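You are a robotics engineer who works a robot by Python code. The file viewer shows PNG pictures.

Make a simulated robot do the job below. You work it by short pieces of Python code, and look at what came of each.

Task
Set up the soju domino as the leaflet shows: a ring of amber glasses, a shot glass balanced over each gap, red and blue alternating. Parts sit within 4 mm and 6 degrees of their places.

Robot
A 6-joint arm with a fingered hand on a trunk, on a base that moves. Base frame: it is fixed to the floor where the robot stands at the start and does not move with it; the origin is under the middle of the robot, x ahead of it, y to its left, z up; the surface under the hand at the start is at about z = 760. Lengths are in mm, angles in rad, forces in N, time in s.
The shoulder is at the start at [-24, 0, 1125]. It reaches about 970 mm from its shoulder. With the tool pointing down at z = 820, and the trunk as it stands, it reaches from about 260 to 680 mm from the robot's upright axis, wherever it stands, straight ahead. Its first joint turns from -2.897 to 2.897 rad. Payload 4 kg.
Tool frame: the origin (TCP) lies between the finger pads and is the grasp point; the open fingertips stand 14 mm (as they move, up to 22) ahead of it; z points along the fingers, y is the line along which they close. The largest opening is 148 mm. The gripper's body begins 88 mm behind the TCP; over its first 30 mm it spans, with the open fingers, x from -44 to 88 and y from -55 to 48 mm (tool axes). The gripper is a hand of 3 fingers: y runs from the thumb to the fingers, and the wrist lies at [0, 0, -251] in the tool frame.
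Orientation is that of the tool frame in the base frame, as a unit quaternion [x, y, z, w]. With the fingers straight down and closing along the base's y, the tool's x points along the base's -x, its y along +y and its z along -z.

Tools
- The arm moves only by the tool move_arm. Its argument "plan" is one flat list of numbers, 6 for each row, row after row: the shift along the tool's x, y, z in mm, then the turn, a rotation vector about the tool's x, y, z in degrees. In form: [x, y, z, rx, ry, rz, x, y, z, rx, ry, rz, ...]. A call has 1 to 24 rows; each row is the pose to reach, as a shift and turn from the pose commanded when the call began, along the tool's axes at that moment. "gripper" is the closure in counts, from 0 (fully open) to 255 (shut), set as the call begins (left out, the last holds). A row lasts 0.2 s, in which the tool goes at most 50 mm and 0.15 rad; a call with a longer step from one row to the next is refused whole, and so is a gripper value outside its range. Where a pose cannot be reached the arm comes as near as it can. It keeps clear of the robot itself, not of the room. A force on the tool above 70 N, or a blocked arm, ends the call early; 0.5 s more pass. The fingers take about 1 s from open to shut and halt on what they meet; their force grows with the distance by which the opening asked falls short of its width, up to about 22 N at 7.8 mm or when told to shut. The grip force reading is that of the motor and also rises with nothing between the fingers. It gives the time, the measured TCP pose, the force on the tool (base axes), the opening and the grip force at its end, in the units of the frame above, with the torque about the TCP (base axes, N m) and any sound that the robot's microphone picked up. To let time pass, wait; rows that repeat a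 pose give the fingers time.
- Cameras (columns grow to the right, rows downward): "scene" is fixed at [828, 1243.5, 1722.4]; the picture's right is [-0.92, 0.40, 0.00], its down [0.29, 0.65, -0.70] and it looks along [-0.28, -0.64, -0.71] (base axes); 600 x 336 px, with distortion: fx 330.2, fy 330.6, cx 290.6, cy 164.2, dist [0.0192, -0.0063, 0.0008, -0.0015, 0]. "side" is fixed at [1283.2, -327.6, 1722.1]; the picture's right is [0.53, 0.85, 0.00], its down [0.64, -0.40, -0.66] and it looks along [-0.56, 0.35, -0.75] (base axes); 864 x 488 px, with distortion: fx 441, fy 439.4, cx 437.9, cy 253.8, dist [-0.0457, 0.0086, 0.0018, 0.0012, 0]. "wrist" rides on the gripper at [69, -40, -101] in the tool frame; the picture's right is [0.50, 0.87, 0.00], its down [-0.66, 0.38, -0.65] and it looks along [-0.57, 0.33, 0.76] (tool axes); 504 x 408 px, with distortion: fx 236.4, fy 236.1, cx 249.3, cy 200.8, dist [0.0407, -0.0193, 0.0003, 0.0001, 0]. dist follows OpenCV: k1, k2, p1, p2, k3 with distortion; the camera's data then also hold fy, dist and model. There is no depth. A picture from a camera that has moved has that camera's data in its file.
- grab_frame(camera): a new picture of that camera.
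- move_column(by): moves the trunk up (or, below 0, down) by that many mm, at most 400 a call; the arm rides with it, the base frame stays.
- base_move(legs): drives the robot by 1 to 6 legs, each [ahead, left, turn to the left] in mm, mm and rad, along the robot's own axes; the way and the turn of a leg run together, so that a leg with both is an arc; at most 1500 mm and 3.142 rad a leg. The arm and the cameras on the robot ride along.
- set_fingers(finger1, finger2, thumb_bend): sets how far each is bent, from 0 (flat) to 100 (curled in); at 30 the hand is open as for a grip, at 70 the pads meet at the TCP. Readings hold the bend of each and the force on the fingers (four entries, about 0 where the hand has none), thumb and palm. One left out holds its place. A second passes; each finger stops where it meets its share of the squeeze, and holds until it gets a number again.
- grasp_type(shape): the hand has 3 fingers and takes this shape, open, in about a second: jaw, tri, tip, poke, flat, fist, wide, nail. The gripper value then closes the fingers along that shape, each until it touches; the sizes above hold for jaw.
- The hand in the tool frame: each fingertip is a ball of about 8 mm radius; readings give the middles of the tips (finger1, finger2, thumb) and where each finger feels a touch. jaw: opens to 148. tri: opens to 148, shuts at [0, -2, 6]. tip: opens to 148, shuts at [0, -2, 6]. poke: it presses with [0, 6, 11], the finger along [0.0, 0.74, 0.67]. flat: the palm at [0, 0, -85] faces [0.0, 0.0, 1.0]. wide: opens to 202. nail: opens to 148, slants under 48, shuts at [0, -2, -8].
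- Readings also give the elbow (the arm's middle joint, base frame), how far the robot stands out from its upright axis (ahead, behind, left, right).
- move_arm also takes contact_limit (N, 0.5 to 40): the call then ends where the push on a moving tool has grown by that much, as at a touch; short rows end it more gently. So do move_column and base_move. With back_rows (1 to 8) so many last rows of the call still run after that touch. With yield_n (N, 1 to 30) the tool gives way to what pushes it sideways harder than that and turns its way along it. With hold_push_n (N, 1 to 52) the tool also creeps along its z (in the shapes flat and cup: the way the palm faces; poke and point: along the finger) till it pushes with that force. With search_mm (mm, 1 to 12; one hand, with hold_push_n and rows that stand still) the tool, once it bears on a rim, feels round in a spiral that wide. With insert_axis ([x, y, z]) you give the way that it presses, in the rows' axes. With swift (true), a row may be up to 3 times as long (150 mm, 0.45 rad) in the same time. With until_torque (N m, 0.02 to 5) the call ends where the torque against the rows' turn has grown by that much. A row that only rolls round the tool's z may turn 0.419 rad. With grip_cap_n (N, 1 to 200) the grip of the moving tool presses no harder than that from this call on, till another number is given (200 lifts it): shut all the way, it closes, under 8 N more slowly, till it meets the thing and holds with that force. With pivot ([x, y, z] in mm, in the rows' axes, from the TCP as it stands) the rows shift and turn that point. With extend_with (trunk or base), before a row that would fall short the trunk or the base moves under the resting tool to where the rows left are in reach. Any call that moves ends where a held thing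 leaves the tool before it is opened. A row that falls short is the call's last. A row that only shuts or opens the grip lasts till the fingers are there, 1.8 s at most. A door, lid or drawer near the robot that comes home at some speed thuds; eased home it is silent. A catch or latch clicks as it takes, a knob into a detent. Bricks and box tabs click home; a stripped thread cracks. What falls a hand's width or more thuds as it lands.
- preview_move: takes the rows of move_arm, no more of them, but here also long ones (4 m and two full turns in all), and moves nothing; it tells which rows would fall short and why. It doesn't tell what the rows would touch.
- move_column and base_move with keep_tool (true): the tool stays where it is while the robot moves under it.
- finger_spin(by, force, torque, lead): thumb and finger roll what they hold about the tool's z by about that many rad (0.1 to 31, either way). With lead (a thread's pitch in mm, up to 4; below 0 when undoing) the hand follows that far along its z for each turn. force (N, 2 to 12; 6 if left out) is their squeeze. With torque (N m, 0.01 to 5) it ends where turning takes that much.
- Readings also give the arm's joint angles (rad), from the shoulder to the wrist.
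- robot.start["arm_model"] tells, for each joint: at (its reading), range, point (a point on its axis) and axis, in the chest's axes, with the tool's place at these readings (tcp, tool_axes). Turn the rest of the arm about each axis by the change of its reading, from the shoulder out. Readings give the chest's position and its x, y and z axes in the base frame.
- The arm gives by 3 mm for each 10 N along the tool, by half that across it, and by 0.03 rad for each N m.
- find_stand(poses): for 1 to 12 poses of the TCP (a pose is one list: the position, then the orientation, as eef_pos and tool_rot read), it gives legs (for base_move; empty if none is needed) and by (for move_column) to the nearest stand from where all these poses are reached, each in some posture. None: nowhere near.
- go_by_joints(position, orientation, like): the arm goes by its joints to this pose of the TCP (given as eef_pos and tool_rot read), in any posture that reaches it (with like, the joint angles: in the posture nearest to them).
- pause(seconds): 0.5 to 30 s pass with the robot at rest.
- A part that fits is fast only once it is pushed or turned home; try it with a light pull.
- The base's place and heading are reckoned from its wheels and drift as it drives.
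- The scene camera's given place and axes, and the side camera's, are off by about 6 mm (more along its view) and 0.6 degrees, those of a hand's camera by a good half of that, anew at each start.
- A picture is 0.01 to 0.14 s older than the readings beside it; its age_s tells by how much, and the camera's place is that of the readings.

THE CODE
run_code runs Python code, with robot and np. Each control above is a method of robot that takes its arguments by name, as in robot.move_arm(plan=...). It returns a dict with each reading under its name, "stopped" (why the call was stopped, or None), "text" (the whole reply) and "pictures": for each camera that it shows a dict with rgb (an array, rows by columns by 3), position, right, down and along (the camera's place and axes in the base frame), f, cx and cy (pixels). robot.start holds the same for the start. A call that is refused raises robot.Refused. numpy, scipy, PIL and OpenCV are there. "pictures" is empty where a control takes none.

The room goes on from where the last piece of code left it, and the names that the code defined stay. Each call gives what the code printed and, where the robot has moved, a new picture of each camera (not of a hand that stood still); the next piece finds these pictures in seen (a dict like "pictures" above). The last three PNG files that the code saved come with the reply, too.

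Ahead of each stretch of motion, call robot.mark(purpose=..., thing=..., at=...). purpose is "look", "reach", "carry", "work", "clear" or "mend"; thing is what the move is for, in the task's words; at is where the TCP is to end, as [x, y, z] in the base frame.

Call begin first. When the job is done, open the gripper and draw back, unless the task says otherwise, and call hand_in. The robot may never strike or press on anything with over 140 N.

Request:
begin()

```text
The code runs in /workdir/runs/start0.
t: 0.0
eef_pos: [337.3, 77.0, 1048.5]
tool_rot: [0.0, 1.0, 0.0, 0.0]
force: [0.1, -0.4, -0.2]
wrist_torque: [0.01, 0.01, 0.0]
gripper_width: 147.9
grasp_force: 0.0
shape: jaw
bend: [30.0, 30.0, 30.0]
finger forces: [0.1, 0.1, 0.0, 0.1, 0.1, 0.0]
fingertips: [[70.5, 41.5, 5.9], [-70.7, 41.0, 5.8], [0.0, -81.9, 5.9]]
joint angles: [-0.227, -0.014, 0.0, 2.157, -0.038, 0.869, -1.321]
elbow: [57.9, 7.2, 1492.0]
trunk travel left (down, up): [-275.0, 42.0]
robot x, y, heading: [1.6, 1.3, -0.0]
stands out: [420.0, 278.0, 335.0, 260.0]
chest position: [-54.2, -0.1, 1129.4]
chest axes: [[0.9912, 0.0, -0.1322], [0.0, 1.0, 0.0], [0.1322, 0.0, 0.9912]]
at 0 s; pictures: scene, wrist, side
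```

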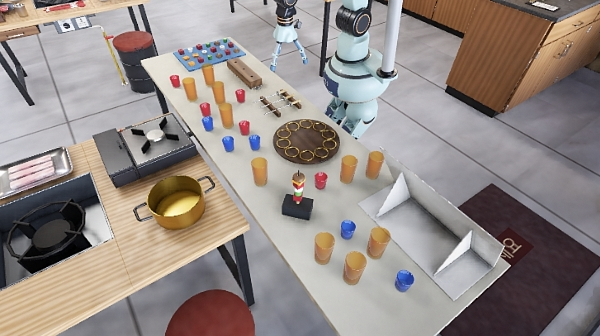

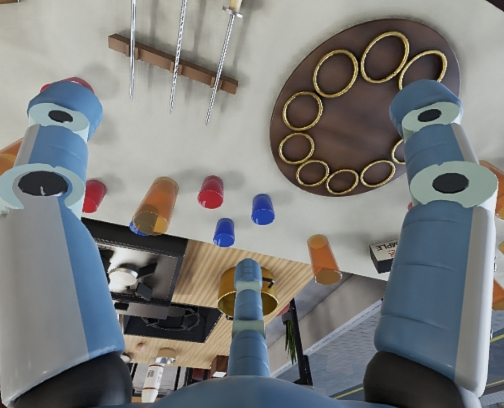

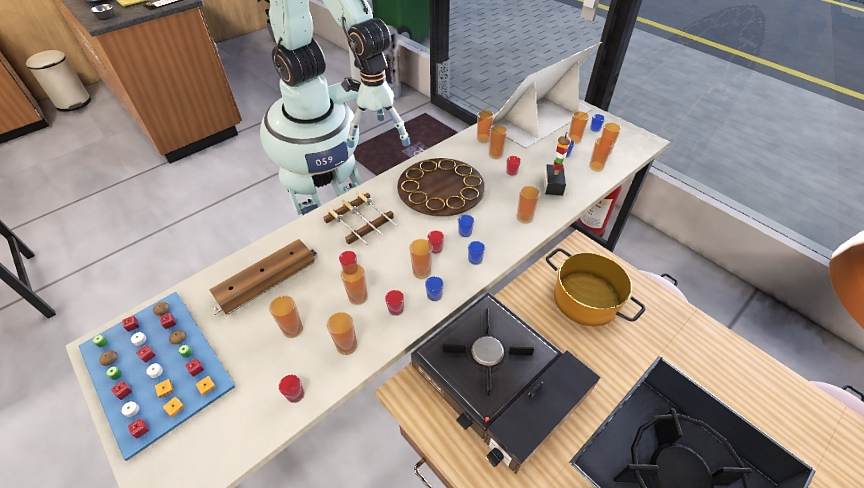

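```python
import cv2, json
from PIL import Image
S=robot.start
print(S.keys())
for k,v in S['pictures'].items():
    print(k,{a:(b if a!='rgb' else b.shape) for a,b in v.items()})
print(S['arm_model'])
print(S['text'])
def save(img,name,scale=2,crop=None):
    if crop is not None:
        x0,y0,x1,y1=crop; img=img[y0:y1,x0:x1]
    im=cv2.resize(img,None,fx=scale,fy=scale,interpolation=cv2.INTER_CUBIC)
    Image.fromarray(im).save(name)
save(S['pictures']['scene']['rgb'],'scene.png',3,(130,20,530,336))
save(S['pictures']['side']['rgb'],'side.png',3,(240,30,690,420))
save(S['pictures']['wrist']['rgb'],'wrist.png',3)
```

```text
dict_keys(['stopped', 'text', 't', 'eef_pos', 'tool_rot', 'force', 'wrist_torque', 'gripper_width', 'grasp_force', 'shape', 'bend', 'finger forces', 'fingertips', 'joint angles', 'elbow', 'trunk travel left (down, up)', 'robot x, y, heading', 'stands out', 'chest position', 'chest axes', 'pictures', 'arm_model'])
scene {'position': array([ 828. , 1243.5, 1722.4]), 'right': array([-0.9156,  0.4021,  0.    ]), 'down': array([ 0.2863,  0.6519, -0.7022]), 'along': array([-0.2823, -0.6429, -0.712 ]), 'f': 330.2, 'cx': 290.6, 'cy': 164.2, 'fy': 330.6, 'dist': array([ 0.0192, -0.0063,  0.0008, -0.0015,  0.    ]), 'model': 'radial', 'age_s': 0.127, 'rgb': (336, 600, 3)}
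wrist {'position': array([ 267.7,   38.1, 1148.9]), 'right': array([-0.5014,  0.8652, -0.0018]), 'down': array([0.654 , 0.3803, 0.654 ]), 'along': array([ 0.5665,  0.3268, -0.7565]), 'f': 236.4, 'cx': 249.3, 'cy': 200.8, 'fy': 236.1, 'dist': array([ 0.0407, -0.0193,  0.0003,  0.0001,  0.    ]), 'model': 'radial', 'age_s': 0.104, 'rgb': (408, 504, 3)}
side {'position': array([1283.2, -327.6, 1722.1]), 'right': array([0.5315, 0.847 , 0.    ]), 'down': array([ 0.6381, -0.4004, -0.6577]), 'along': array([-0.5571,  0.3496, -0.7533]), 'f': 441.0, 'cx': 437.9, 'cy': 253.8, 'fy': 439.4, 'dist': array([-0.0457,  0.0086,  0.0018,  0.0012,  0.    ]), 'model': 'radial', 'age_s': 0.126, 'rgb': (488, 864, 3)}
{'at': [-0.22619, -0.01414, 0.0, 2.1567, -0.03892, 0.87005, -1.32139], 'range': [[-2.86234, 2.86234], [-1.46608, 2.05949], [0.0, 0.0], [0.03491, 2.56563], [-2.86234, 2.86234], [-2.00713, 2.00713], [-3.00197, 3.00197]], 'point': [[30.0, 0.0, -167.5], [30.0, 0.0, 0.0], [28.5, -0.4, 112.3], [61.9, 7.3, 374.9], [172.6, 32.8, 347.0], [365.2, 77.2, 219.9], [374.4, 77.2, 150.5]], 'axis': [[0.0, 0.0, -1.0], [-0.2243, 0.9745, 0.0], [0.0, 0.0, 0.0], [-0.2243, 0.9745, 0.0], [0.8195, 0.1886, -0.5411], [-0.2446, 0.9691, -0.0327], [0.1323, 0.0, -0.9912]], 'slides': [False, False, False, False, False, False, False], 'tcp': [398.3, 77.1, -28.6], 'tool_axes': [[-0.9912, 0.0, -0.1323], [0.0, 1.0, 0.0], [0.1323, 0.0, -0.9912]]}
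t: 0.0
eef_pos: [337.3, 77.0, 1048.5]
tool_rot: [0.0, 1.0, 0.0, 0.0]
force: [0.1, -0.4, -0.2]
wrist_torque: [0.01, 0.01, 0.0]
gripper_width: 147.9
grasp_force: 0.0
shape: jaw
bend: [30.0, 30.0, 30.0]
finger forces: [0.1, 0.1, 0.0, 0.1, 0.1, 0.0]
fingertips: [[70.5, 41.5, 5.9], [-70.7, 41.0, 5.8], [0.0, -81.9, 5.9]]
joint angles: [-0.227, -0.014, 0.0, 2.157, -0.038, 0.869, -1.321]
elbow: [57.9, 7.2, 1492.0]
trunk travel left (down, up): [-275.0, 42.0]
robot x, y, heading: [1.6, 1.3, -0.0]
stands out: [420.0, 278.0, 335.0, 260.0]
chest position: [-54.2, -0.1, 1129.4]
chest axes: [[0.9912, 0.0, -0.1322], [0.0, 1.0, 0.0], [0.1322, 0.0, 0.9912]]
at 0 s; pictures: scene.png, side.png, wrist.png
```

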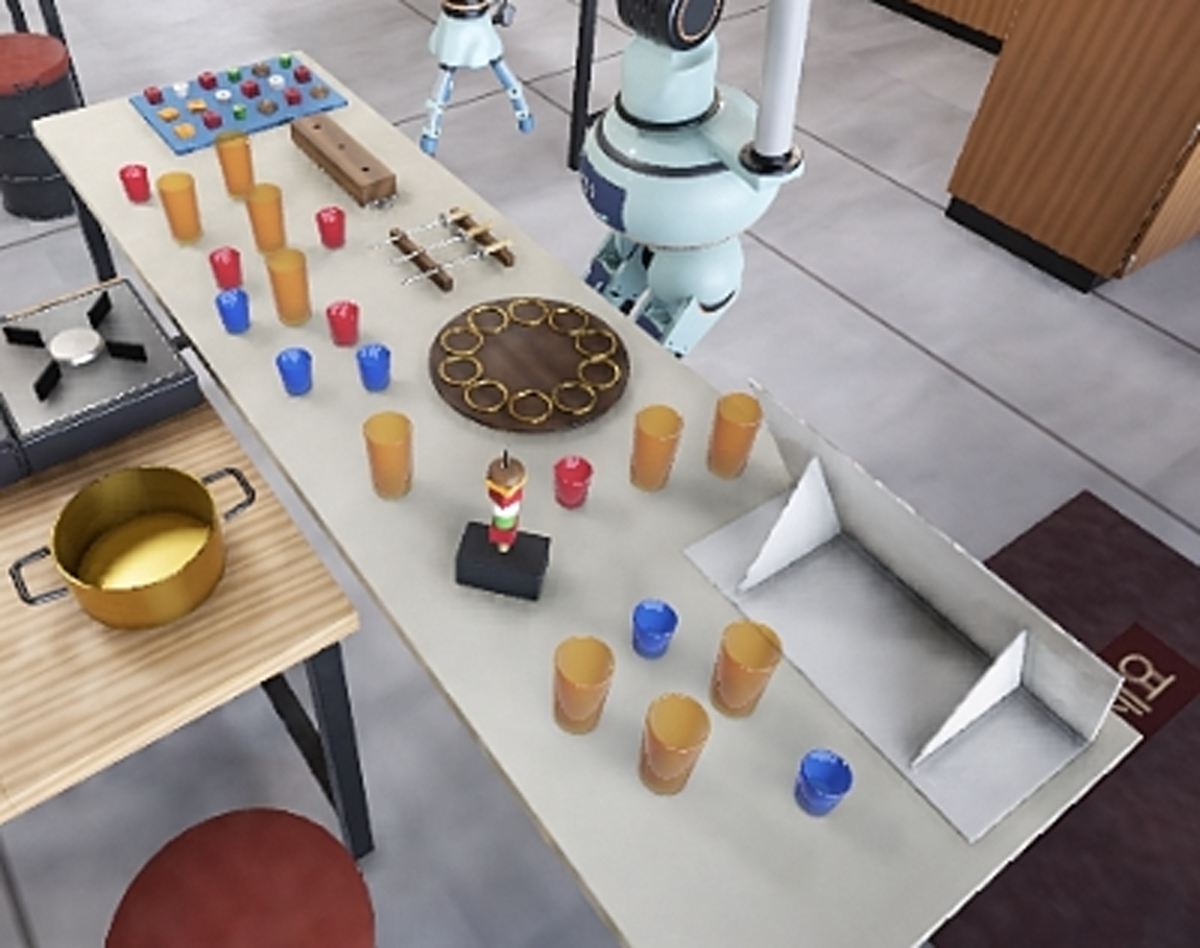

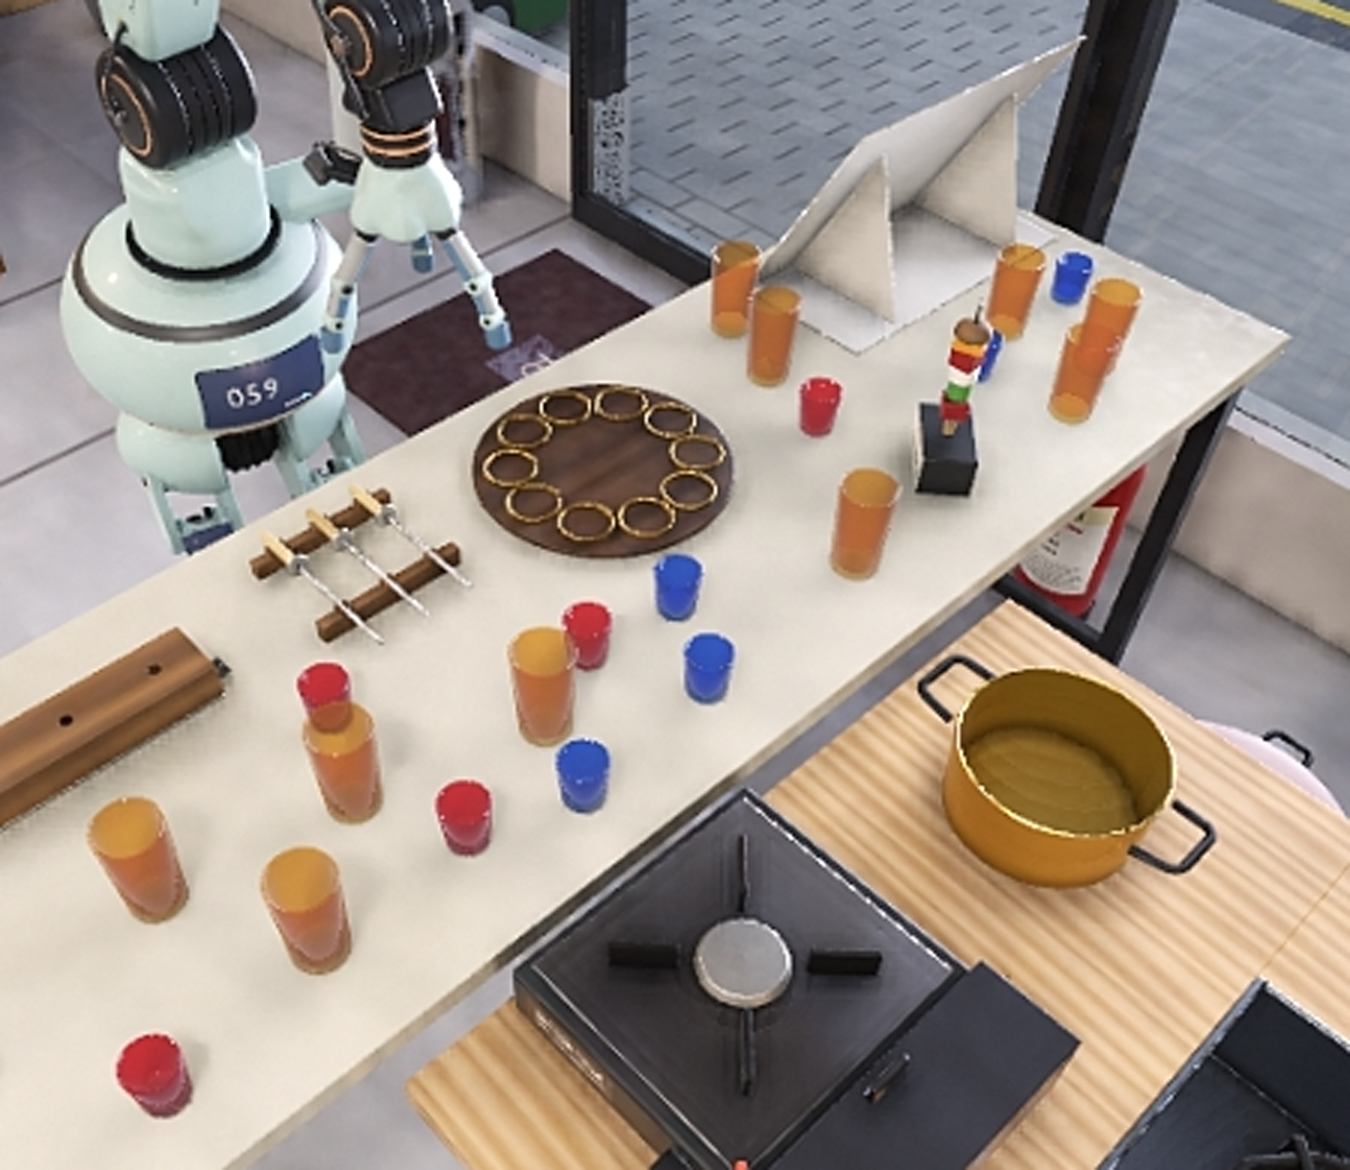

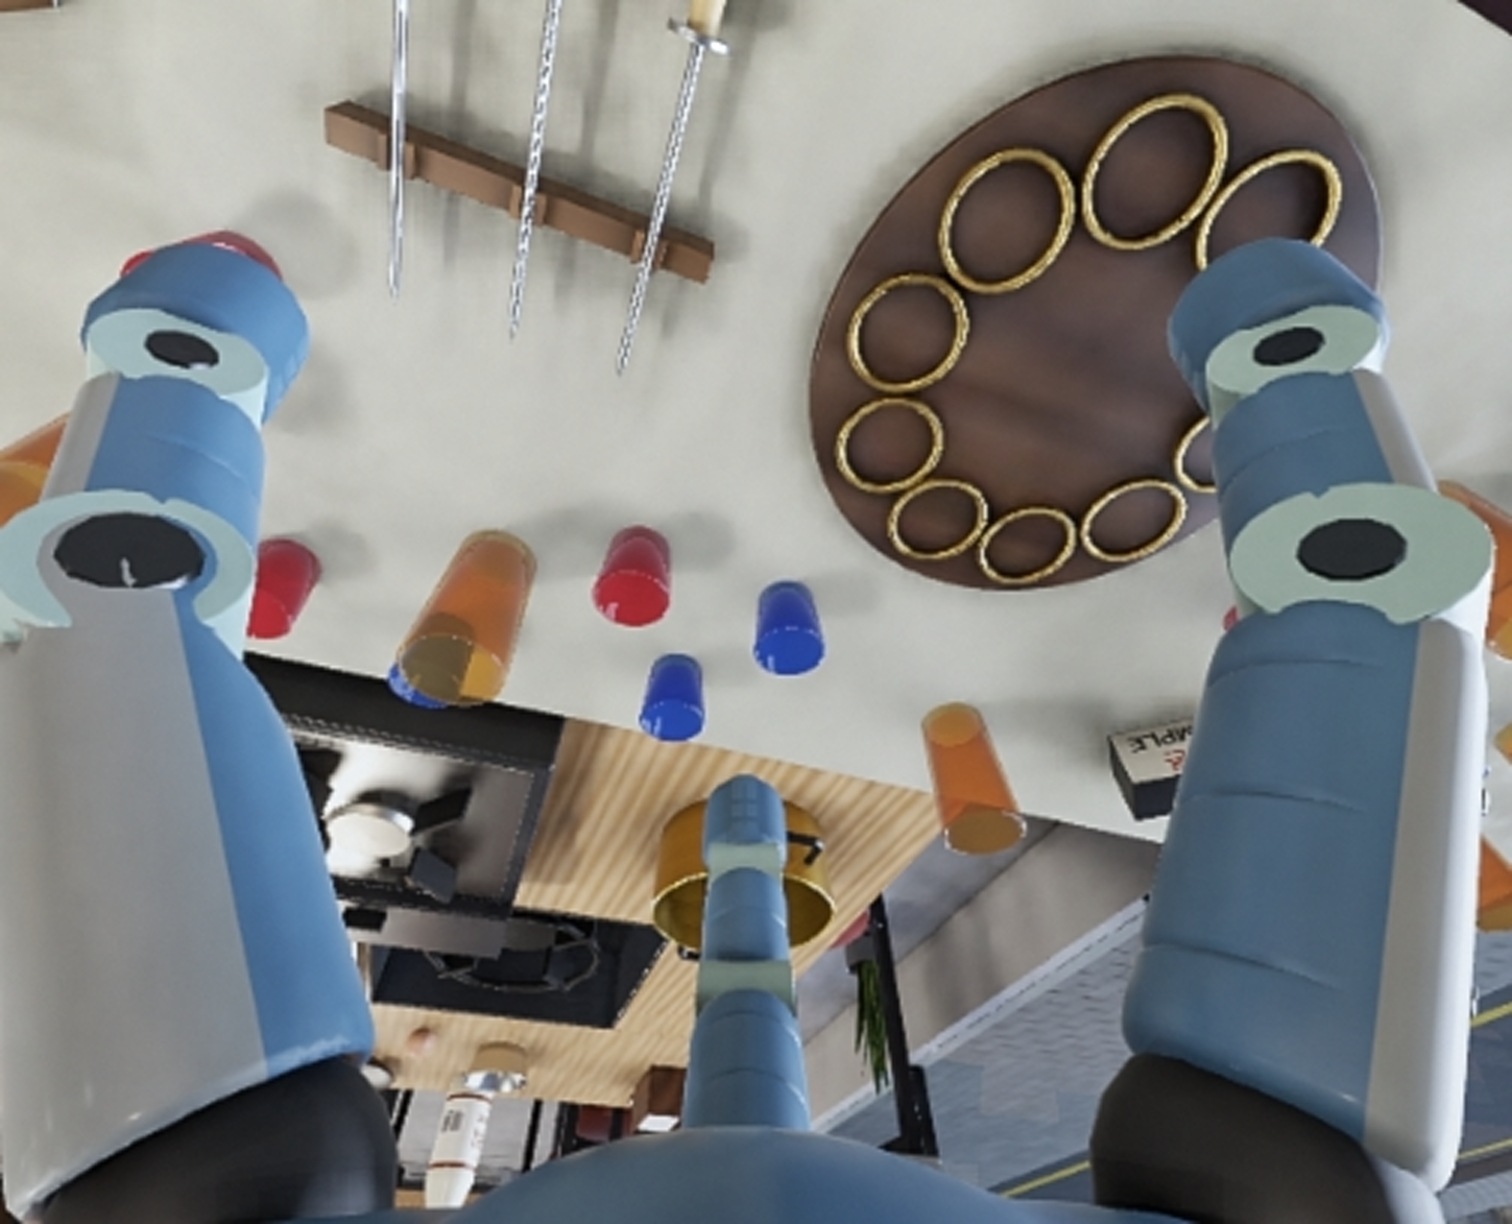

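```python
from scipy.spatial.transform import Rotation as Rot
from scipy.optimize import least_squares
np.set_printoptions(precision=1,suppress=True,linewidth=160)
def camR(c):
    R=np.array([c['right'],c['down'],c['along']],float)
    u,s,vt=np.linalg.svd(R); return u@vt
def camK(c): return np.array([[c['f'],0,c['cx']],[0,c.get('fy',c['f']),c['cy']],[0,0,1.]])
def proj(c,P):
    P=np.atleast_2d(np.array(P,float)); X=(P-c['position'])@camR(c).T
    x=X[:,0]/X[:,2]; y=X[:,1]/X[:,2]; k1,k2,p1,p2,k3=c['dist']; r2=x*x+y*y
    d=1+k1*r2+k2*r2*r2+k3*r2**3
    xd=x*d+2*p1*x*y+p2*(r2+2*x*x); yd=y*d+p1*(r2+2*y*y)+2*p2*x*y
    return np.stack([c['f']*xd+c['cx'],c['fy']*yd+c['cy']],1)
def ray(c,uv):
    uv=np.atleast_2d(np.array(uv,float))
    n=cv2.undistortPointsIter(uv.reshape(-1,1,2),camK(c),np.array(c['dist'],float),None,None,(3,50,1e-9)).reshape(-1,2)
    d=np.c_[n,np.ones(len(n))]@camR(c); return d/np.linalg.norm(d,axis=1)[:,None]
def onz(c,uv,z):
    d=ray(c,uv); t=(z-c['position'][2])/d[:,2]; return c['position']+d*t[:,None]
def tri(obs):
    A=np.zeros((3,3)); b=np.zeros(3)
    for c,uv in obs:
        d=ray(c,uv)[0]; M=np.eye(3)-np.outer(d,d); A+=M; b+=M@c['position']
    P=np.linalg.solve(A,b)
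    return P,[np.linalg.norm(np.cross(P-c['position'],ray(c,uv)[0])) for c,uv in obs]
SC=S['pictures']['scene']; SD=S['pictures']['side']; W0=S['pictures']['wrist']
sc=lambda x,y:((x+.5)/3-.5+130,(y+.5)/3-.5+20)
sd=lambda x,y:((x+.5)/3-.5+240,(y+.5)/3-.5+30)
wr=lambda x,y:((x+.5)/3-.5,(y+.5)/3-.5)
pts={'leaf top L':((1122,680),(1085,37)),'leaf top R':((752,381),(862,140)),'base corner R':((685,550),(858,351)),'base corner L':((973,840),(1055,240)),
'A1 top':((388,425),(870,487)),'A2':((659,418),(776,300)),'A3':((739,405),(737,255)),'A4':((584,657),(1093,342)),'A5':((677,717),(1115,295)),'A6':((751,642),(1022,260)),
'A7':((286,260),(542,653)),'A8':((264,193),(338,728)),'A9':((176,182),(302,876)),'A10':((232,140),(127,827)),
'R1':((573,468),(821,390)),'R2':((343,310),(587,619)),'R3':((225,257),(464,801)),'R4':((330,215),(324,683)),'R5':((134,174),(153,1060)),
'B1':((654,615),(985,340)),'B2':((825,768),(1074,264)),'B3':((373,353),(679,571)),'B4':((294,358),(710,651)),'B5':((232,298),(583,759)),
'skewer top':((506,452),(980,298)),'tray':((530,363),(604,467))}
for k,(a,b) in pts.items():
    P,e=tri([(SC,sc(*a)),(SD,sd(*b))]); print(k,P,np.array(e))
for k,uv in {'table far L':(1143,737),'table corner':(302,51),'t3':(33,121)}.items(): print(k,onz(SC,sc(*uv),760))
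for uv in [(1290,336),(240,1165),(0,660),(700,287)]: print(onz(SD,sd(*uv),760))
```

```text
leaf top L [ 201.6 1068.  1028.3] [0.5 0.5]
leaf top R [ 264.4  657.2 1026.1] [0.1 0.1]
base corner R [307.  663.7 771.2] [0.6 0.6]
base corner L [ 237.3 1071.5  763.3] [1.9 1.9]
A1 top [593.1 420.2 875.1] [1.9 1.9]
A2 [285.6 540.9 874.5] [1.4 1.4]
A3 [183.4 560.7 873.9] [1.9 1.9]
A4 [526.2 798.4 868.3] [3.9 3.9]
A5 [474.7 890.3 868.4] [2.4 2.4]
A6 [364.  850.  869.2] [2.3 2.3]
A7 [611.6  39.5 873.7] [0.9 0.9]
A8 [ 594.6 -145.6  875. ] [1.2 1.2]
A9 [ 713.8 -229.4  877.6] [0.2 0.2]
A10 [ 600.1 -326.8  876.5] [0. 0.]
R1 [393.1 529.1 820.4] [0.8 0.8]
R2 [556.6 119.2 822.5] [0.8 0.8]
R3 [681.5 -78.3 823.2] [0.1 0.1]
R4 [ 499.2 -123.2  823.7] [0.8 0.8]
R5 [ 765.7 -379.   823.5] [1. 1.]
B1 [413.9 756.6 819. ] [3.1 3.1]
B2 [350.5 971.4 817.2] [1.5 1.5]
B3 [549.2 228.2 823.2] [1.5 1.5]
B4 [651.2 193.2 822.6] [0.7 0.7]
B5 [696.7  28.5 824. ] [0.2 0.2]
skewer top [520.3 606.4 981.1] [2.4 2.4]
tray [331.  282.2 773. ] [0.3 0.3]
table far L [[  -6.6 1057.6  760. ]]
table corner [[ 335.5 -862.   760. ]]
t3 [[ 907.7 -769.2  760. ]]
[[ 557.4 1167.   760. ]]
[[ 840.4 -356.9  760. ]]
[[ 246.2 -368.   760. ]]
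[[ 76.6 591.6 760. ]]
at 0 s; pictures: none, as the robot has not moved
```

```python
AM=S['arm_model']
def fk(q,rd=None,full=False):
    rd=rd or S
    T=np.eye(4); 
    for i in range(7):
        ax=np.array(AM['axis'][i],float)
        if np.linalg.norm(ax)<.5: continue
        ax/=np.linalg.norm(ax); p=np.array(AM['point'][i]); R=Rot.from_rotvec(ax*(q[i]-AM['at'][i])).as_matrix()
        M=np.eye(4); M[:3,:3]=R; M[:3,3]=p-R@p; T=T@M
    C=np.array(rd['chest axes']).T; c=np.array(rd['chest position'])
    p=T[:3,:3]@np.array(AM['tcp'])+T[:3,3]; R=T[:3,:3]@np.array(AM['tool_axes']).T
    return C@p+c, C@R
def ik(p,R,q0,rd=None):
    idx=[0,1,3,4,5,6]; lo=np.array(AM['range'])[idx,0]; hi=np.array(AM['range'])[idx,1]
    def f(x):
        q=np.zeros(7); q[idx]=x; pp,RR=fk(q,rd); return np.r_[pp-p,300*Rot.from_matrix(RR@R.T).as_rotvec()]
    r=least_squares(f,np.clip(np.array(q0)[idx],lo+1e-3,hi-1e-3),bounds=(lo,hi)); q=np.zeros(7); q[idx]=r.x
    return q,np.linalg.norm(r.fun)
R0=np.diag([-1.,1,-1])
def Rdown(psi): return Rot.from_euler('z',psi,degrees=True).as_matrix()@R0
print(fk(S['joint angles']))
# wrist camera in the tool frame (as given)
Rt=Rot.from_quat(S['tool_rot']).as_matrix()
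CAM_R0=camR(W0)@Rt ; CAM_P0=Rt.T@(W0['position']-np.array(S['eef_pos']))
print(np.round(CAM_R0,4).tolist(),CAM_P0)
def wcam(p,R):
    c=dict(W0); c['position']=p+R@CAM_P0; M=CAM_R0@R.T; c['right'],c['down'],c['along']=M; return c
for uv in [(1095,742),(1143,737),(790,490)]: print(onz(SC,sc(*uv),763))
print(onz(SD,sd(760,272),763))
def quat(R): return Rot.from_matrix(R).as_quat().tolist()
for nm,P in {'A9':[714,-229,860],'R5':[766,-379,808],'A5':[475,890,860],'B2':[350,971,808],'A1':[593,420,860],'B5':[697,29,808],'A10':[600,-327,860]}.items():
    r=robot.find_stand(poses=[P+quat(Rdown(0))]); print(nm,r['text'])
```

```text
(array([ 336.8,   77.5, 1048.3]), array([[-1.,  0.,  0.],
       [ 0.,  1.,  0.],
       [-0.,  0., -1.]]))
[[0.5014, 0.8652, 0.0018], [-0.654, 0.3803, -0.654], [-0.5665, 0.3268, 0.7565]] [  69.6  -38.9 -100.4]
[[  46.1 1042.6  763. ]]
[[  -4.  1058.2  763. ]]
[[126.3 629.3 763. ]]
[[ 92.8 676.8 763. ]]
A9 legs: [[150.0, -225.0, 0.0], [0.0, 0.0, 0.262]]
by: 0.0
R5 legs: [[225.0, -375.0, 0.0]]
by: -200.0
A5 legs: [[75.0, 450.0, 0.0]]
by: -200.0
B2 legs: [[75.0, 450.0, 0.0]]
by: -200.0
A1 legs: [[75.0, 150.0, 0.0]]
by: 0.0
B5 legs: [[150.0, 0.0, 0.0]]
by: -200.0
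A10 legs: [[75.0, -150.0, 0.0]]
by: 0.0
at 0 s; pictures: scene, wrist, side
```

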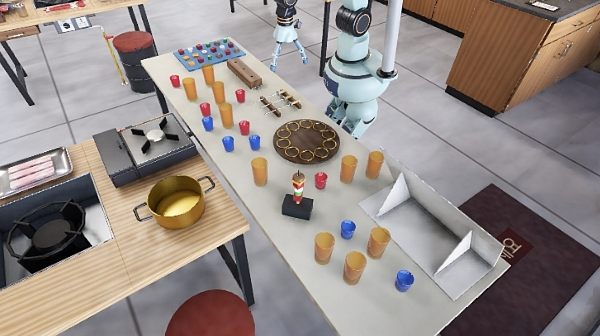

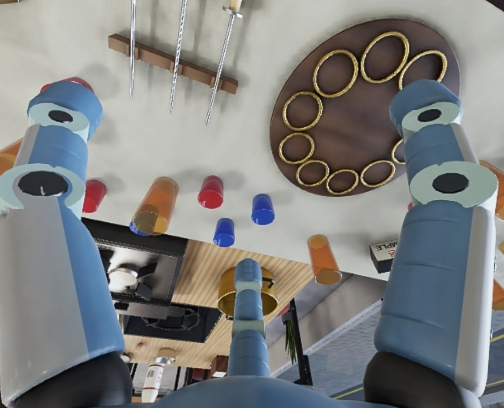

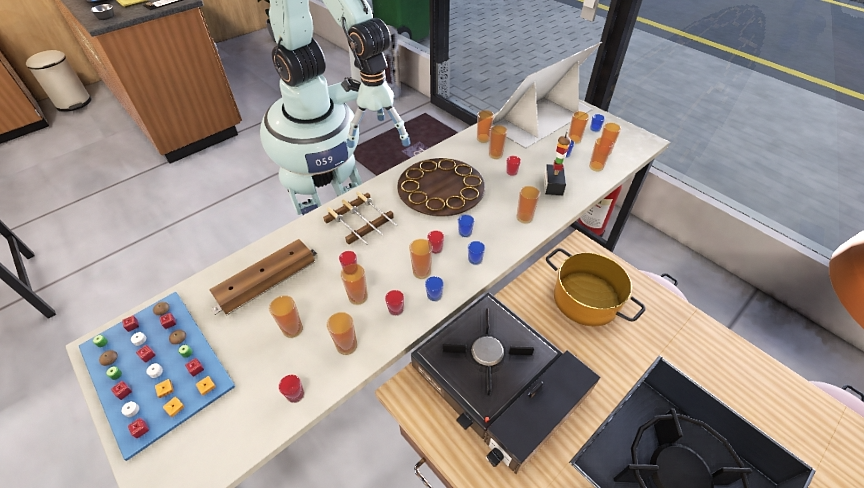

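```python
save(SC['rgb'],'a.png',6,(300,0,440,160))
save(SD['rgb'],'b.png',5,(240,0,440,240))
save(SC['rgb'],'c.png',6,(340,130,520,310))
```

```text
at 0 s; pictures: a.png, b.png, c.png
```

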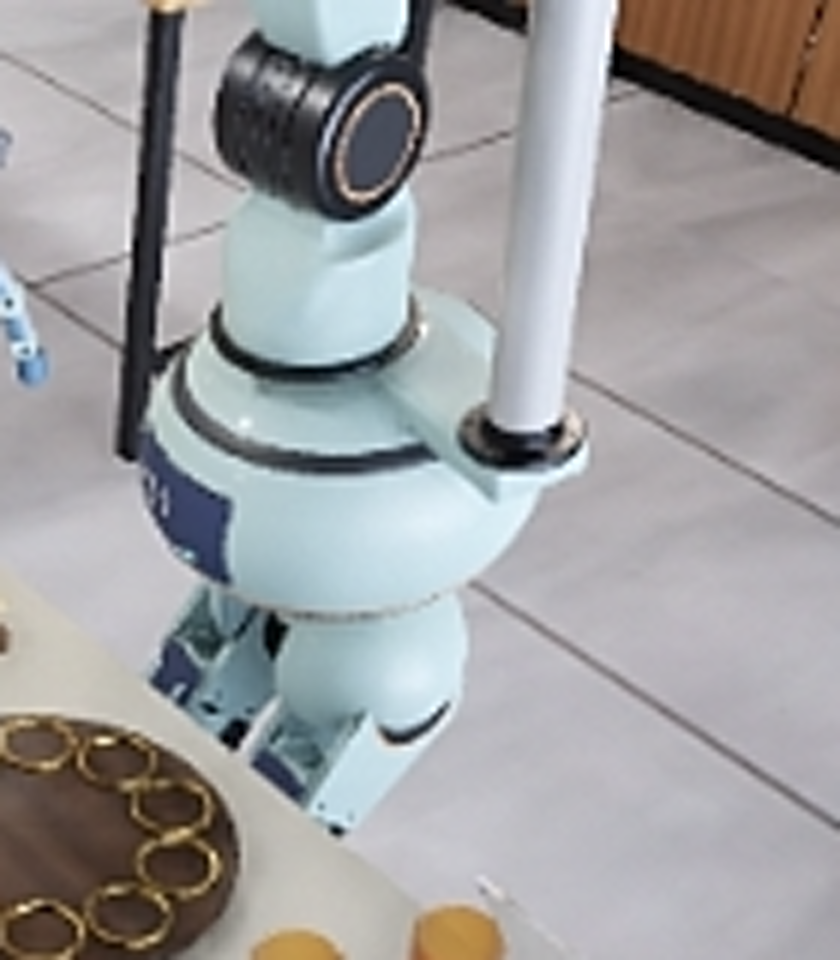

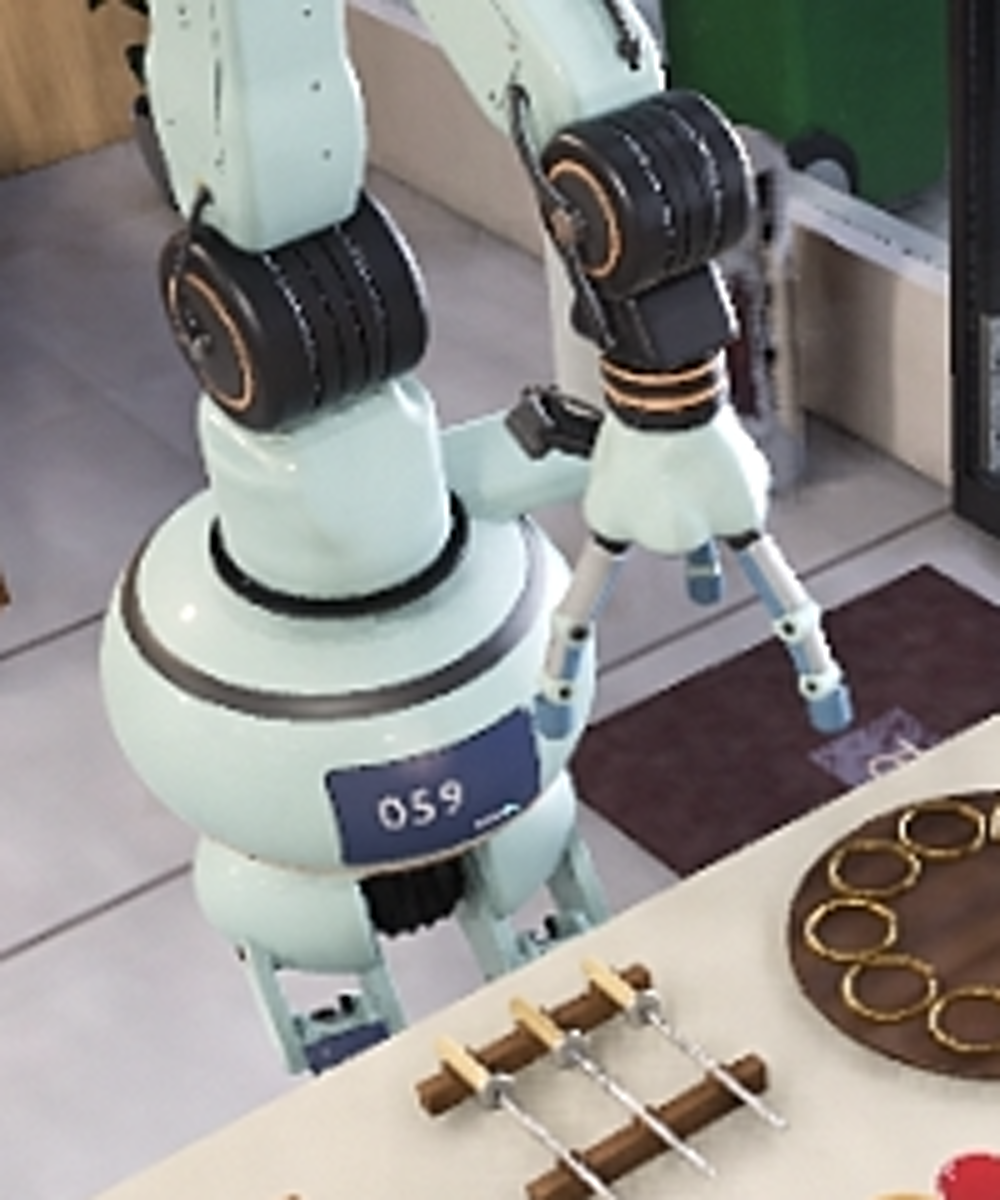

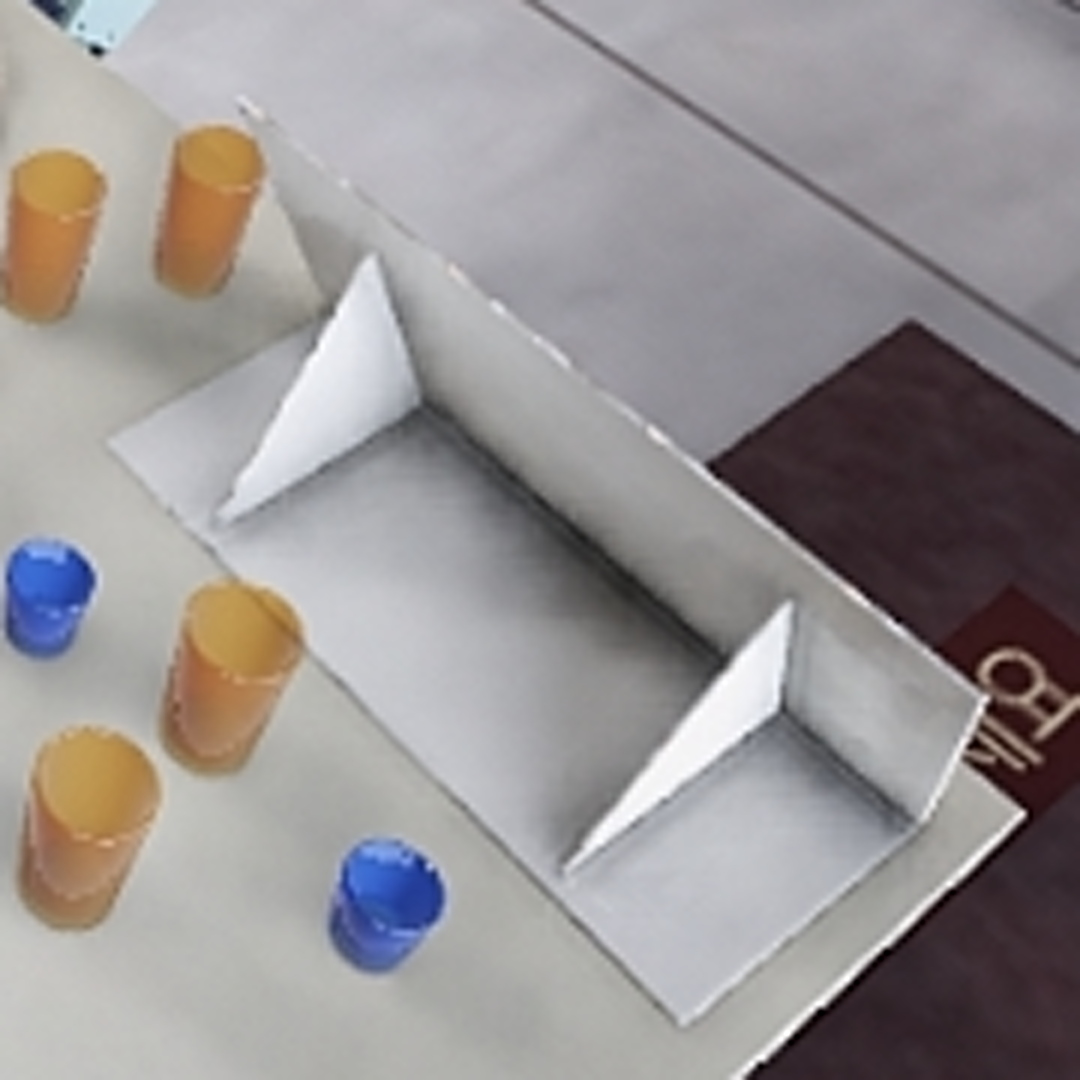

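```python
a_=lambda x,y:((x+.5)/6-.5+300,(y+.5)/6-.5); b_=lambda x,y:((x+.5)/5-.5+240,(y+.5)/5-.5)
print(tri([(SC,a_(232,500)),(SD,b_(535,712))]))
print(tri([(SC,a_(228,582)),(SD,b_(540,815))]))
print(tri([(SC,a_(160,500)),(SD,b_(425,805))]))
print('mast',tri([(SC,a_(523,440)),(SD,b_(600,440))]), onz(SC,a_(523,440),960))
print('knee',tri([(SC,a_(175,680)),(SD,b_(345,1040))]))
LC=np.array([[264,657,1027],[202,1068,1027],[46,1043,763],[108,632,763]],float)
Lc=LC.mean(0); Ln=np.cross(LC[1]-LC[0],LC[3]-LC[0]); Ln/=np.linalg.norm(Ln); Ln*=np.sign(-Ln[0]); print(Lc,Ln*100)
# finger mask of the open hand
mask=np.zeros((408,504),np.uint8)
for poly in [[(0,160),(22,150),(26,100),(65,78),(104,100),(90,160),(86,215),(110,260),(128,360),(135,408),(0,408)],[(388,100),(425,78),(463,100),(470,160),(500,175),(504,408),(360,408),(375,330),(402,210),(403,140)],[(232,257),(264,257),(272,408),(224,408)],[(130,408),(200,372),(300,372),(370,408)]]:
    cv2.fillPoly(mask,[np.array(poly,np.int32)],1)
G=np.array([LC[0]+(LC[1]-LC[0])*a+(LC[3]-LC[0])*b for a in np.linspace(0,1,9) for b in np.linspace(0,1,7)])
rng=np.random.default_rng(0); res=[]
sh=np.array([-24,0,1125.])
for i in range(150000):
    p=np.array([rng.uniform(-150,100),rng.uniform(550,900),rng.uniform(900,1150)])
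    R=Rot.from_rotvec([rng.uniform(-.2,.9),rng.uniform(-1.0,.2),0]).as_matrix()@Rdown(rng.uniform(-50,50))
    w=p-251*R[:,2]
    if np.linalg.norm(w-sh)>690 or w[0]<-40: continue
    if (p-Lc)@Ln<140: continue
    c=wcam(p,R)
    if ((G-c['position'])@c['along']).min()<50: continue
    uv=proj(c,G)
    if uv.min()<3 or uv[:,0].max()>500 or uv[:,1].max()>404: continue
    if mask[uv[:,1].astype(int),uv[:,0].astype(int)].any(): continue
    U=uv.reshape(9,7,2); ar=np.abs(np.cross(U[1:,:-1]-U[:-1,:-1],U[:-1,1:]-U[:-1,:-1]))
    res.append((ar.min(),ar.mean(),p,R,w))
res.sort(key=lambda t:-t[0])
for r in res[:8]: print(round(r[0]),round(r[1]),r[2],r[4],np.degrees(Rot.from_matrix(r[3]@R0.T).as_rotvec()),np.round(ik(r[2],r[3],[-1.4,.8,0,1,0,1,0])[0],2).tolist())
```

```text
(array([ 68.6,  73.7, 872.2]), [np.float64(3.6376154001988676), np.float64(3.6376154001991052)])
(array([ 59.4,  66.2, 786.6]), [np.float64(5.688265740094846), np.float64(5.688265740094966)])
(array([ 79.4, -13.9, 831.6]), [np.float64(2.282155627518499), np.float64(2.282155627518748)])
mast (array([-91. , 208.3, 957.8]), [np.float64(4.48374607540357), np.float64(4.483746075403598)]) [[-95.2 205.5 960. ]]
knee (array([ -4.8, -89.5, 580.3]), [np.float64(11.522574077555001), np.float64(11.522574077555152)])
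[155. 850. 895.] [-84.8 -12.8  51.4]
690 1136 [  29.1  706.4 1056.7] [ -19.9  604.4 1280.8] [ 25.6  -8.3 -15. ] [-1.6, 0.71, 0.0, 1.27, -0.48, 0.78, 0.54]
676 1012 [  21.3  713.8 1089.1] [ -27.6  638.3 1323.5] [ 18.9  -9.2 -13.8] [-1.62, 0.79, 0.0, 1.0, -0.39, 1.07, 0.41]
623 893 [  17.6  692.8 1118.6] [ -39.9  620.4 1352. ] [ 18.3 -11.5 -12.4] [-1.64, 0.72, 0.0, 1.05, -0.42, 1.12, 0.41]
620 1015 [  55.7  713.  1121.8] [  21.1  622.9 1353.4] [ 22.1  -5.3 -15.1] [-1.55, 0.72, 0.0, 1.02, -0.3, 1.03, 0.33]
606 1210 [  40.1  691.  1050.8] [ -21.8  565.9 1259.4] [ 32.  -11.  -14.4] [-1.6, 0.63, 0.0, 1.49, -0.72, 0.59, 0.77]
581 1053 [  47.   713.3 1097.1] [   8.3  643.2 1335. ] [16.7 -8.2 -5.5] [-1.56, 0.81, 0.0, 0.93, -0.31, 1.13, 0.17]
547 1018 [  75.8  670.8 1097.8] [  55.7  522.7 1299.5] [ 36.7   2.2 -21.7] [-1.46, 0.47, 0.0, 1.6, -0.3, 0.43, 0.47]
537 1078 [  43.6  662.4 1073.1] [ -19.4  527.8 1275.3] [ 34.8 -10.8 -15.2] [-1.6, 0.52, 0.0, 1.63, -0.81, 0.54, 0.88]
at 0 s; pictures: none, as the robot has not moved
```

```python
CMD={'p':np.array(S['eef_pos'],float),'R':R0.copy()}
def row_of(p,R,p0=None,Rr=None):
    p0=CMD['p'] if p0 is None else p0; Rr=CMD['R'] if Rr is None else Rr
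    return list(Rr.T@(np.array(p)-p0))+list(np.degrees(Rot.from_matrix(Rr.T@R).as_rotvec()))
def prev(poses):
    plan=[float(x) for p,R in poses for x in row_of(p,R)]
    return robot.preview_move(plan=plan)
for r in res[:8]:
    print(r[2],prev([([300,350,1080],R0),([150,560,1100],Rdown(-10)),(r[2],r[3])])['text'])
```

```text
[  29.1  706.4 1056.7] would fall short: row 3 (row 3: the arm would meet the robot's body; short by 132.0 mm and 0.332 rad; the last pose is in reach with the trunk moved by -200.0 mm; with extend_with the robot looks for a place from which the rows are in reach)
fingertips at the last pose, as now bent (base frame): [[-29.0, 765.0, 1064.0], [107.0, 725.0, 1075.0], [12.0, 638.0, 1015.0]]
[  21.3  713.8 1089.1] would fall short: row 3 (row 3: the arm would meet the robot's body; short by 143.0 mm and 0.262 rad; another posture of the arm reaches the last pose; with extend_with the robot looks for a place from which the rows are in reach)
fingertips at the last pose, as now bent (base frame): [[-38.0, 772.0, 1089.0], [99.0, 735.0, 1105.0], [5.0, 640.0, 1056.0]]
[  17.6  692.8 1118.6] would fall short: row 3 (row 3: the arm would meet the robot's body; short by 139.0 mm and 0.279 rad; the last pose is in reach with the trunk moved by -150.0 mm; with extend_with the robot looks for a place from which the rows are in reach)
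fingertips at the last pose, as now bent (base frame): [[-42.0, 750.0, 1115.0], [94.0, 716.0, 1138.0], [4.0, 619.0, 1086.0]]
[  55.7  713.  1121.8] would fall short: row 3 (row 3: the arm would meet the robot's body; short by 111.0 mm and 0.262 rad; no clear posture reaches the last pose from here; it does with the base -141.0 mm ahead and 141.0 to the left; it does with the tool turned by [0.07, 0.227, 0.105] rad about the base axes; with extend_with the robot looks for a place from which the rows are in reach)
fingertips at the last pose, as now bent (base frame): [[-2.0, 771.0, 1129.0], [134.0, 733.0, 1135.0], [37.0, 642.0, 1085.0]]
[  40.1  691.  1050.8] would fall short: row 3 (row 3: the arm would meet the robot's body; short by 119.0 mm and 0.401 rad; the last pose is in reach with the trunk moved by -250.0 mm; with extend_with the robot looks for a place from which the rows are in reach)
fingertips at the last pose, as now bent (base frame): [[-19.0, 748.0, 1060.0], [116.0, 707.0, 1076.0], [26.0, 627.0, 1001.0]]
[  47.   713.3 1097.1] would fall short: row 3 (row 3: the arm would meet the robot's body; short by 117.0 mm and 0.209 rad; another posture of the arm reaches the last pose; with extend_with the robot looks for a place from which the rows are in reach)
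fingertips at the last pose, as now bent (base frame): [[-19.0, 762.0, 1094.0], [120.0, 746.0, 1112.0], [41.0, 637.0, 1067.0]]
[  75.8  670.8 1097.8] would fall short: row 3 (row 3: the arm would meet the robot's body; short by 40.0 mm and 0.209 rad; no clear posture reaches the last pose from here; it does with the base -100.0 mm ahead and 0.0 to the left; it does with the tool turned by [-0.105, 0.192, 0.14] rad about the base axes; with extend_with the robot looks for a place from which the rows are in reach)
fingertips at the last pose, as now bent (base frame): [[24.0, 728.0, 1127.0], [157.0, 681.0, 1106.0], [47.0, 614.0, 1046.0]]
[  43.6  662.4 1073.1] would fall short: row 3 (row 3: the arm would meet the robot's body; short by 99.0 mm and 0.419 rad; no clear posture reaches the last pose from here; it does with the base -100.0 mm ahead and 0.0 to the left; it does with the tool turned by [-0.279, 0.401, 0.175] rad about the base axes; with extend_with the robot looks for a place from which the rows are in reach)
fingertips at the last pose, as now bent (base frame): [[-15.0, 719.0, 1085.0], [120.0, 677.0, 1099.0], [29.0, 601.0, 1020.0]]
at 0 s; pictures: scene, wrist, side
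```

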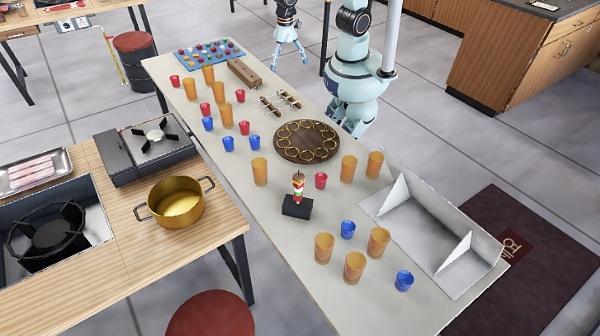

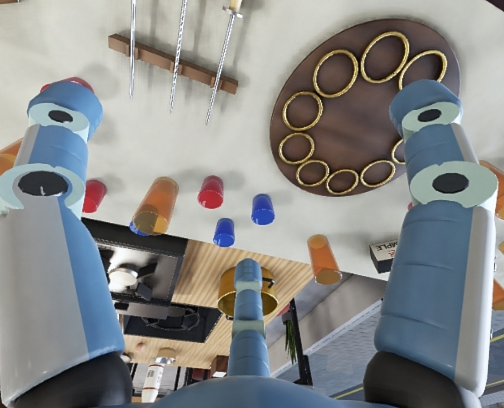

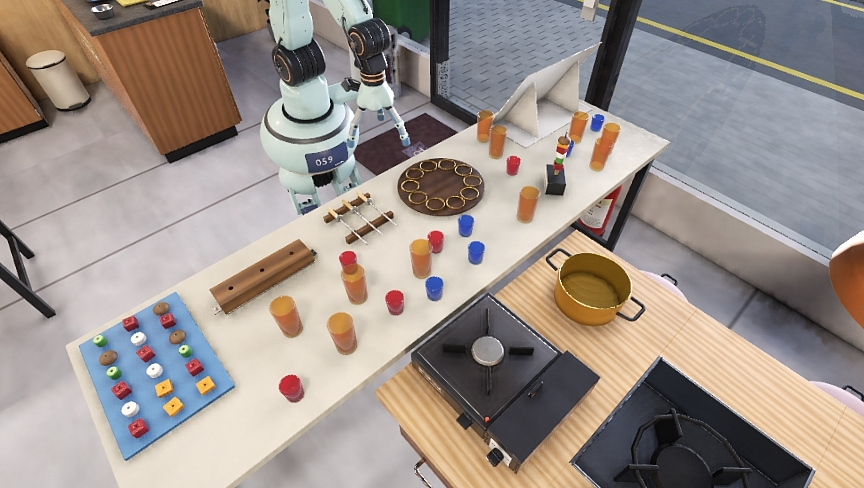

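```python
Cc=np.array(S['chest axes'])
def j1_of(w):
    d=Cc@(w-np.array(S['chest position']))-np.array([30,0,0]); return -np.arctan2(d[1],d[0])
for az in [70,74,76,78,80,82]:
    for r_,z in [(600,1080),(520,1080)]:
        p=np.array([-24+r_*np.cos(np.radians(az)),r_*np.sin(np.radians(az)),z])
        t=prev([([300,350,1080],R0),(p,R0)])['text'].split('\n')[0]
        print(az,r_,p,round(j1_of(p+[0,0,251]),2),t[:90])
res=[]
for i in range(250000):
    p=np.array([rng.uniform(-100,150),rng.uniform(550,900),rng.uniform(900,1200)])
    R=Rot.from_rotvec([rng.uniform(-.2,1.1),rng.uniform(-.6,.7),0]).as_matrix()@Rdown(rng.uniform(-60,50))
    w=p-251*R[:,2]
    if np.linalg.norm(w-sh)>700 or j1_of(w)<-1.38: continue
    if (p-Lc)@Ln<140: continue
    c=wcam(p,R)
    if ((G-c['position'])@c['along']).min()<50: continue
    uv=proj(c,G)
    if uv.min()<3 or uv[:,0].max()>500 or uv[:,1].max()>404: continue
    if mask[uv[:,1].astype(int),uv[:,0].astype(int)].any(): continue
    U=uv.reshape(9,7,2); A_=U[1:,:-1]-U[:-1,:-1]; B_=U[:-1,1:]-U[:-1,:-1]; ar=np.abs(A_[...,0]*B_[...,1]-A_[...,1]*B_[...,0])
    res.append((ar.min(),ar.mean(),p,R,w))
res.sort(key=lambda t:-t[0])
for r in res[:10]: print(round(r[0]),round(r[1]),r[2],r[4],np.degrees(Rot.from_matrix(r[3]@R0.T).as_rotvec()),np.round(ik(r[2],r[3],[-1.4,.8,0,1,0,1,0])[0],2).tolist())
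```

```text
70 600 [ 181.2  563.8 1080. ] -1.27 every row is in reach
70 520 [ 153.9  488.6 1080. ] -1.27 every row is in reach
74 600 [ 141.4  576.8 1080. ] -1.34 every row is in reach
74 520 [ 119.3  499.9 1080. ] -1.34 would fall short: row 2 (row 2: the arm would meet the robot's body; short by 138.0 mm and
76 600 [ 121.2  582.2 1080. ] -1.37 every row is in reach
76 520 [ 101.8  504.6 1080. ] -1.38 would fall short: row 2 (row 2: the arm would meet the robot's body; short by 174.0 mm and
78 600 [ 100.7  586.9 1080. ] -1.41 every row is in reach
78 520 [  84.1  508.6 1080. ] -1.41 would fall short: row 2 (row 2: the arm would meet the robot's body; short by 201.0 mm and
80 600 [  80.2  590.9 1080. ] -1.44 would fall short: row 2 (row 2: the arm would meet the robot's body; short by 20.0 mm and 
80 520 [  66.3  512.1 1080. ] -1.45 would fall short: row 2 (row 2: the arm would meet the robot's body; short by 224.0 mm and
82 600 [  59.5  594.2 1080. ] -1.48 would fall short: row 2 (row 2: the arm would meet the robot's body; short by 47.0 mm and 
82 520 [  48.4  514.9 1080. ] -1.48 would fall short: row 2 (row 2: the arm would meet the robot's body; short by 243.0 mm and
488 876 [ 122.1  719.9 1151.1] [ 138.2  578.8 1358. ] [ 29.6  20.2 -53.9] [-1.35, 0.62, 0.0, 1.16, 0.11, 0.78, 0.65]
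467 985 [  92.9  633.6 1060.5] [  90.8  436.6 1216. ] [ 47.1  26.4 -55.5] [-1.34, 0.41, 0.0, 1.97, -0.56, -0.17, 1.35]
452 792 [ 118.9  699.5 1165.7] [ 133.8  555.9 1371. ] [ 30.4  20.2 -53.6] [-1.35, 0.54, 0.0, 1.25, 0.11, 0.75, 0.65]
405 800 [ 134.5  649.2 1161.1] [ 141.6  514.3 1372.7] [ 31.7   8.4 -22.9] [-1.32, 0.42, 0.0, 1.43, 0.08, 0.72, 0.08]
403 769 [ 104.6  639.1 1151.3] [ 106.1  494.2 1356.3] [ 34.7   7.7 -23.2] [-1.37, 0.36, 0.0, 1.58, 0.02, 0.57, 0.16]
402 872 [  84.2  625.  1072.2] [  84.   455.5 1257.3] [ 42.1   7.1 -18.5] [-1.38, 0.38, 0.0, 1.88, 0.25, 0.14, -0.15]
400 820 [  80.   581.6 1043.8] [  74.8  372.3 1182.3] [ 52.3  26.7 -52.1] [-1.33, 0.35, 0.0, 2.22, -0.26, -0.43, 0.98]
387 878 [ 126.8  621.4 1095.4] [ 135.2  441.4 1270.1] [ 44.6  12.1 -23.8] [-1.27, 0.35, 0.0, 1.86, 0.85, 0.21, -0.69]
386 842 [ 141.3  664.7 1145.4] [ 160.4  540.2 1362.5] [ 28.7   9.7 -19.5] [-1.3, 0.51, 0.0, 1.31, 0.13, 0.81, -0.03]
384 755 [ 103.5  597.9 1098.9] [ 104.4  400.3 1253.7] [ 48.5  22.5 -45.7] [-1.3, 0.27, 0.0, 2.05, 2.11, 0.16, -1.52]
at 0 s; pictures: scene, wrist, side
```

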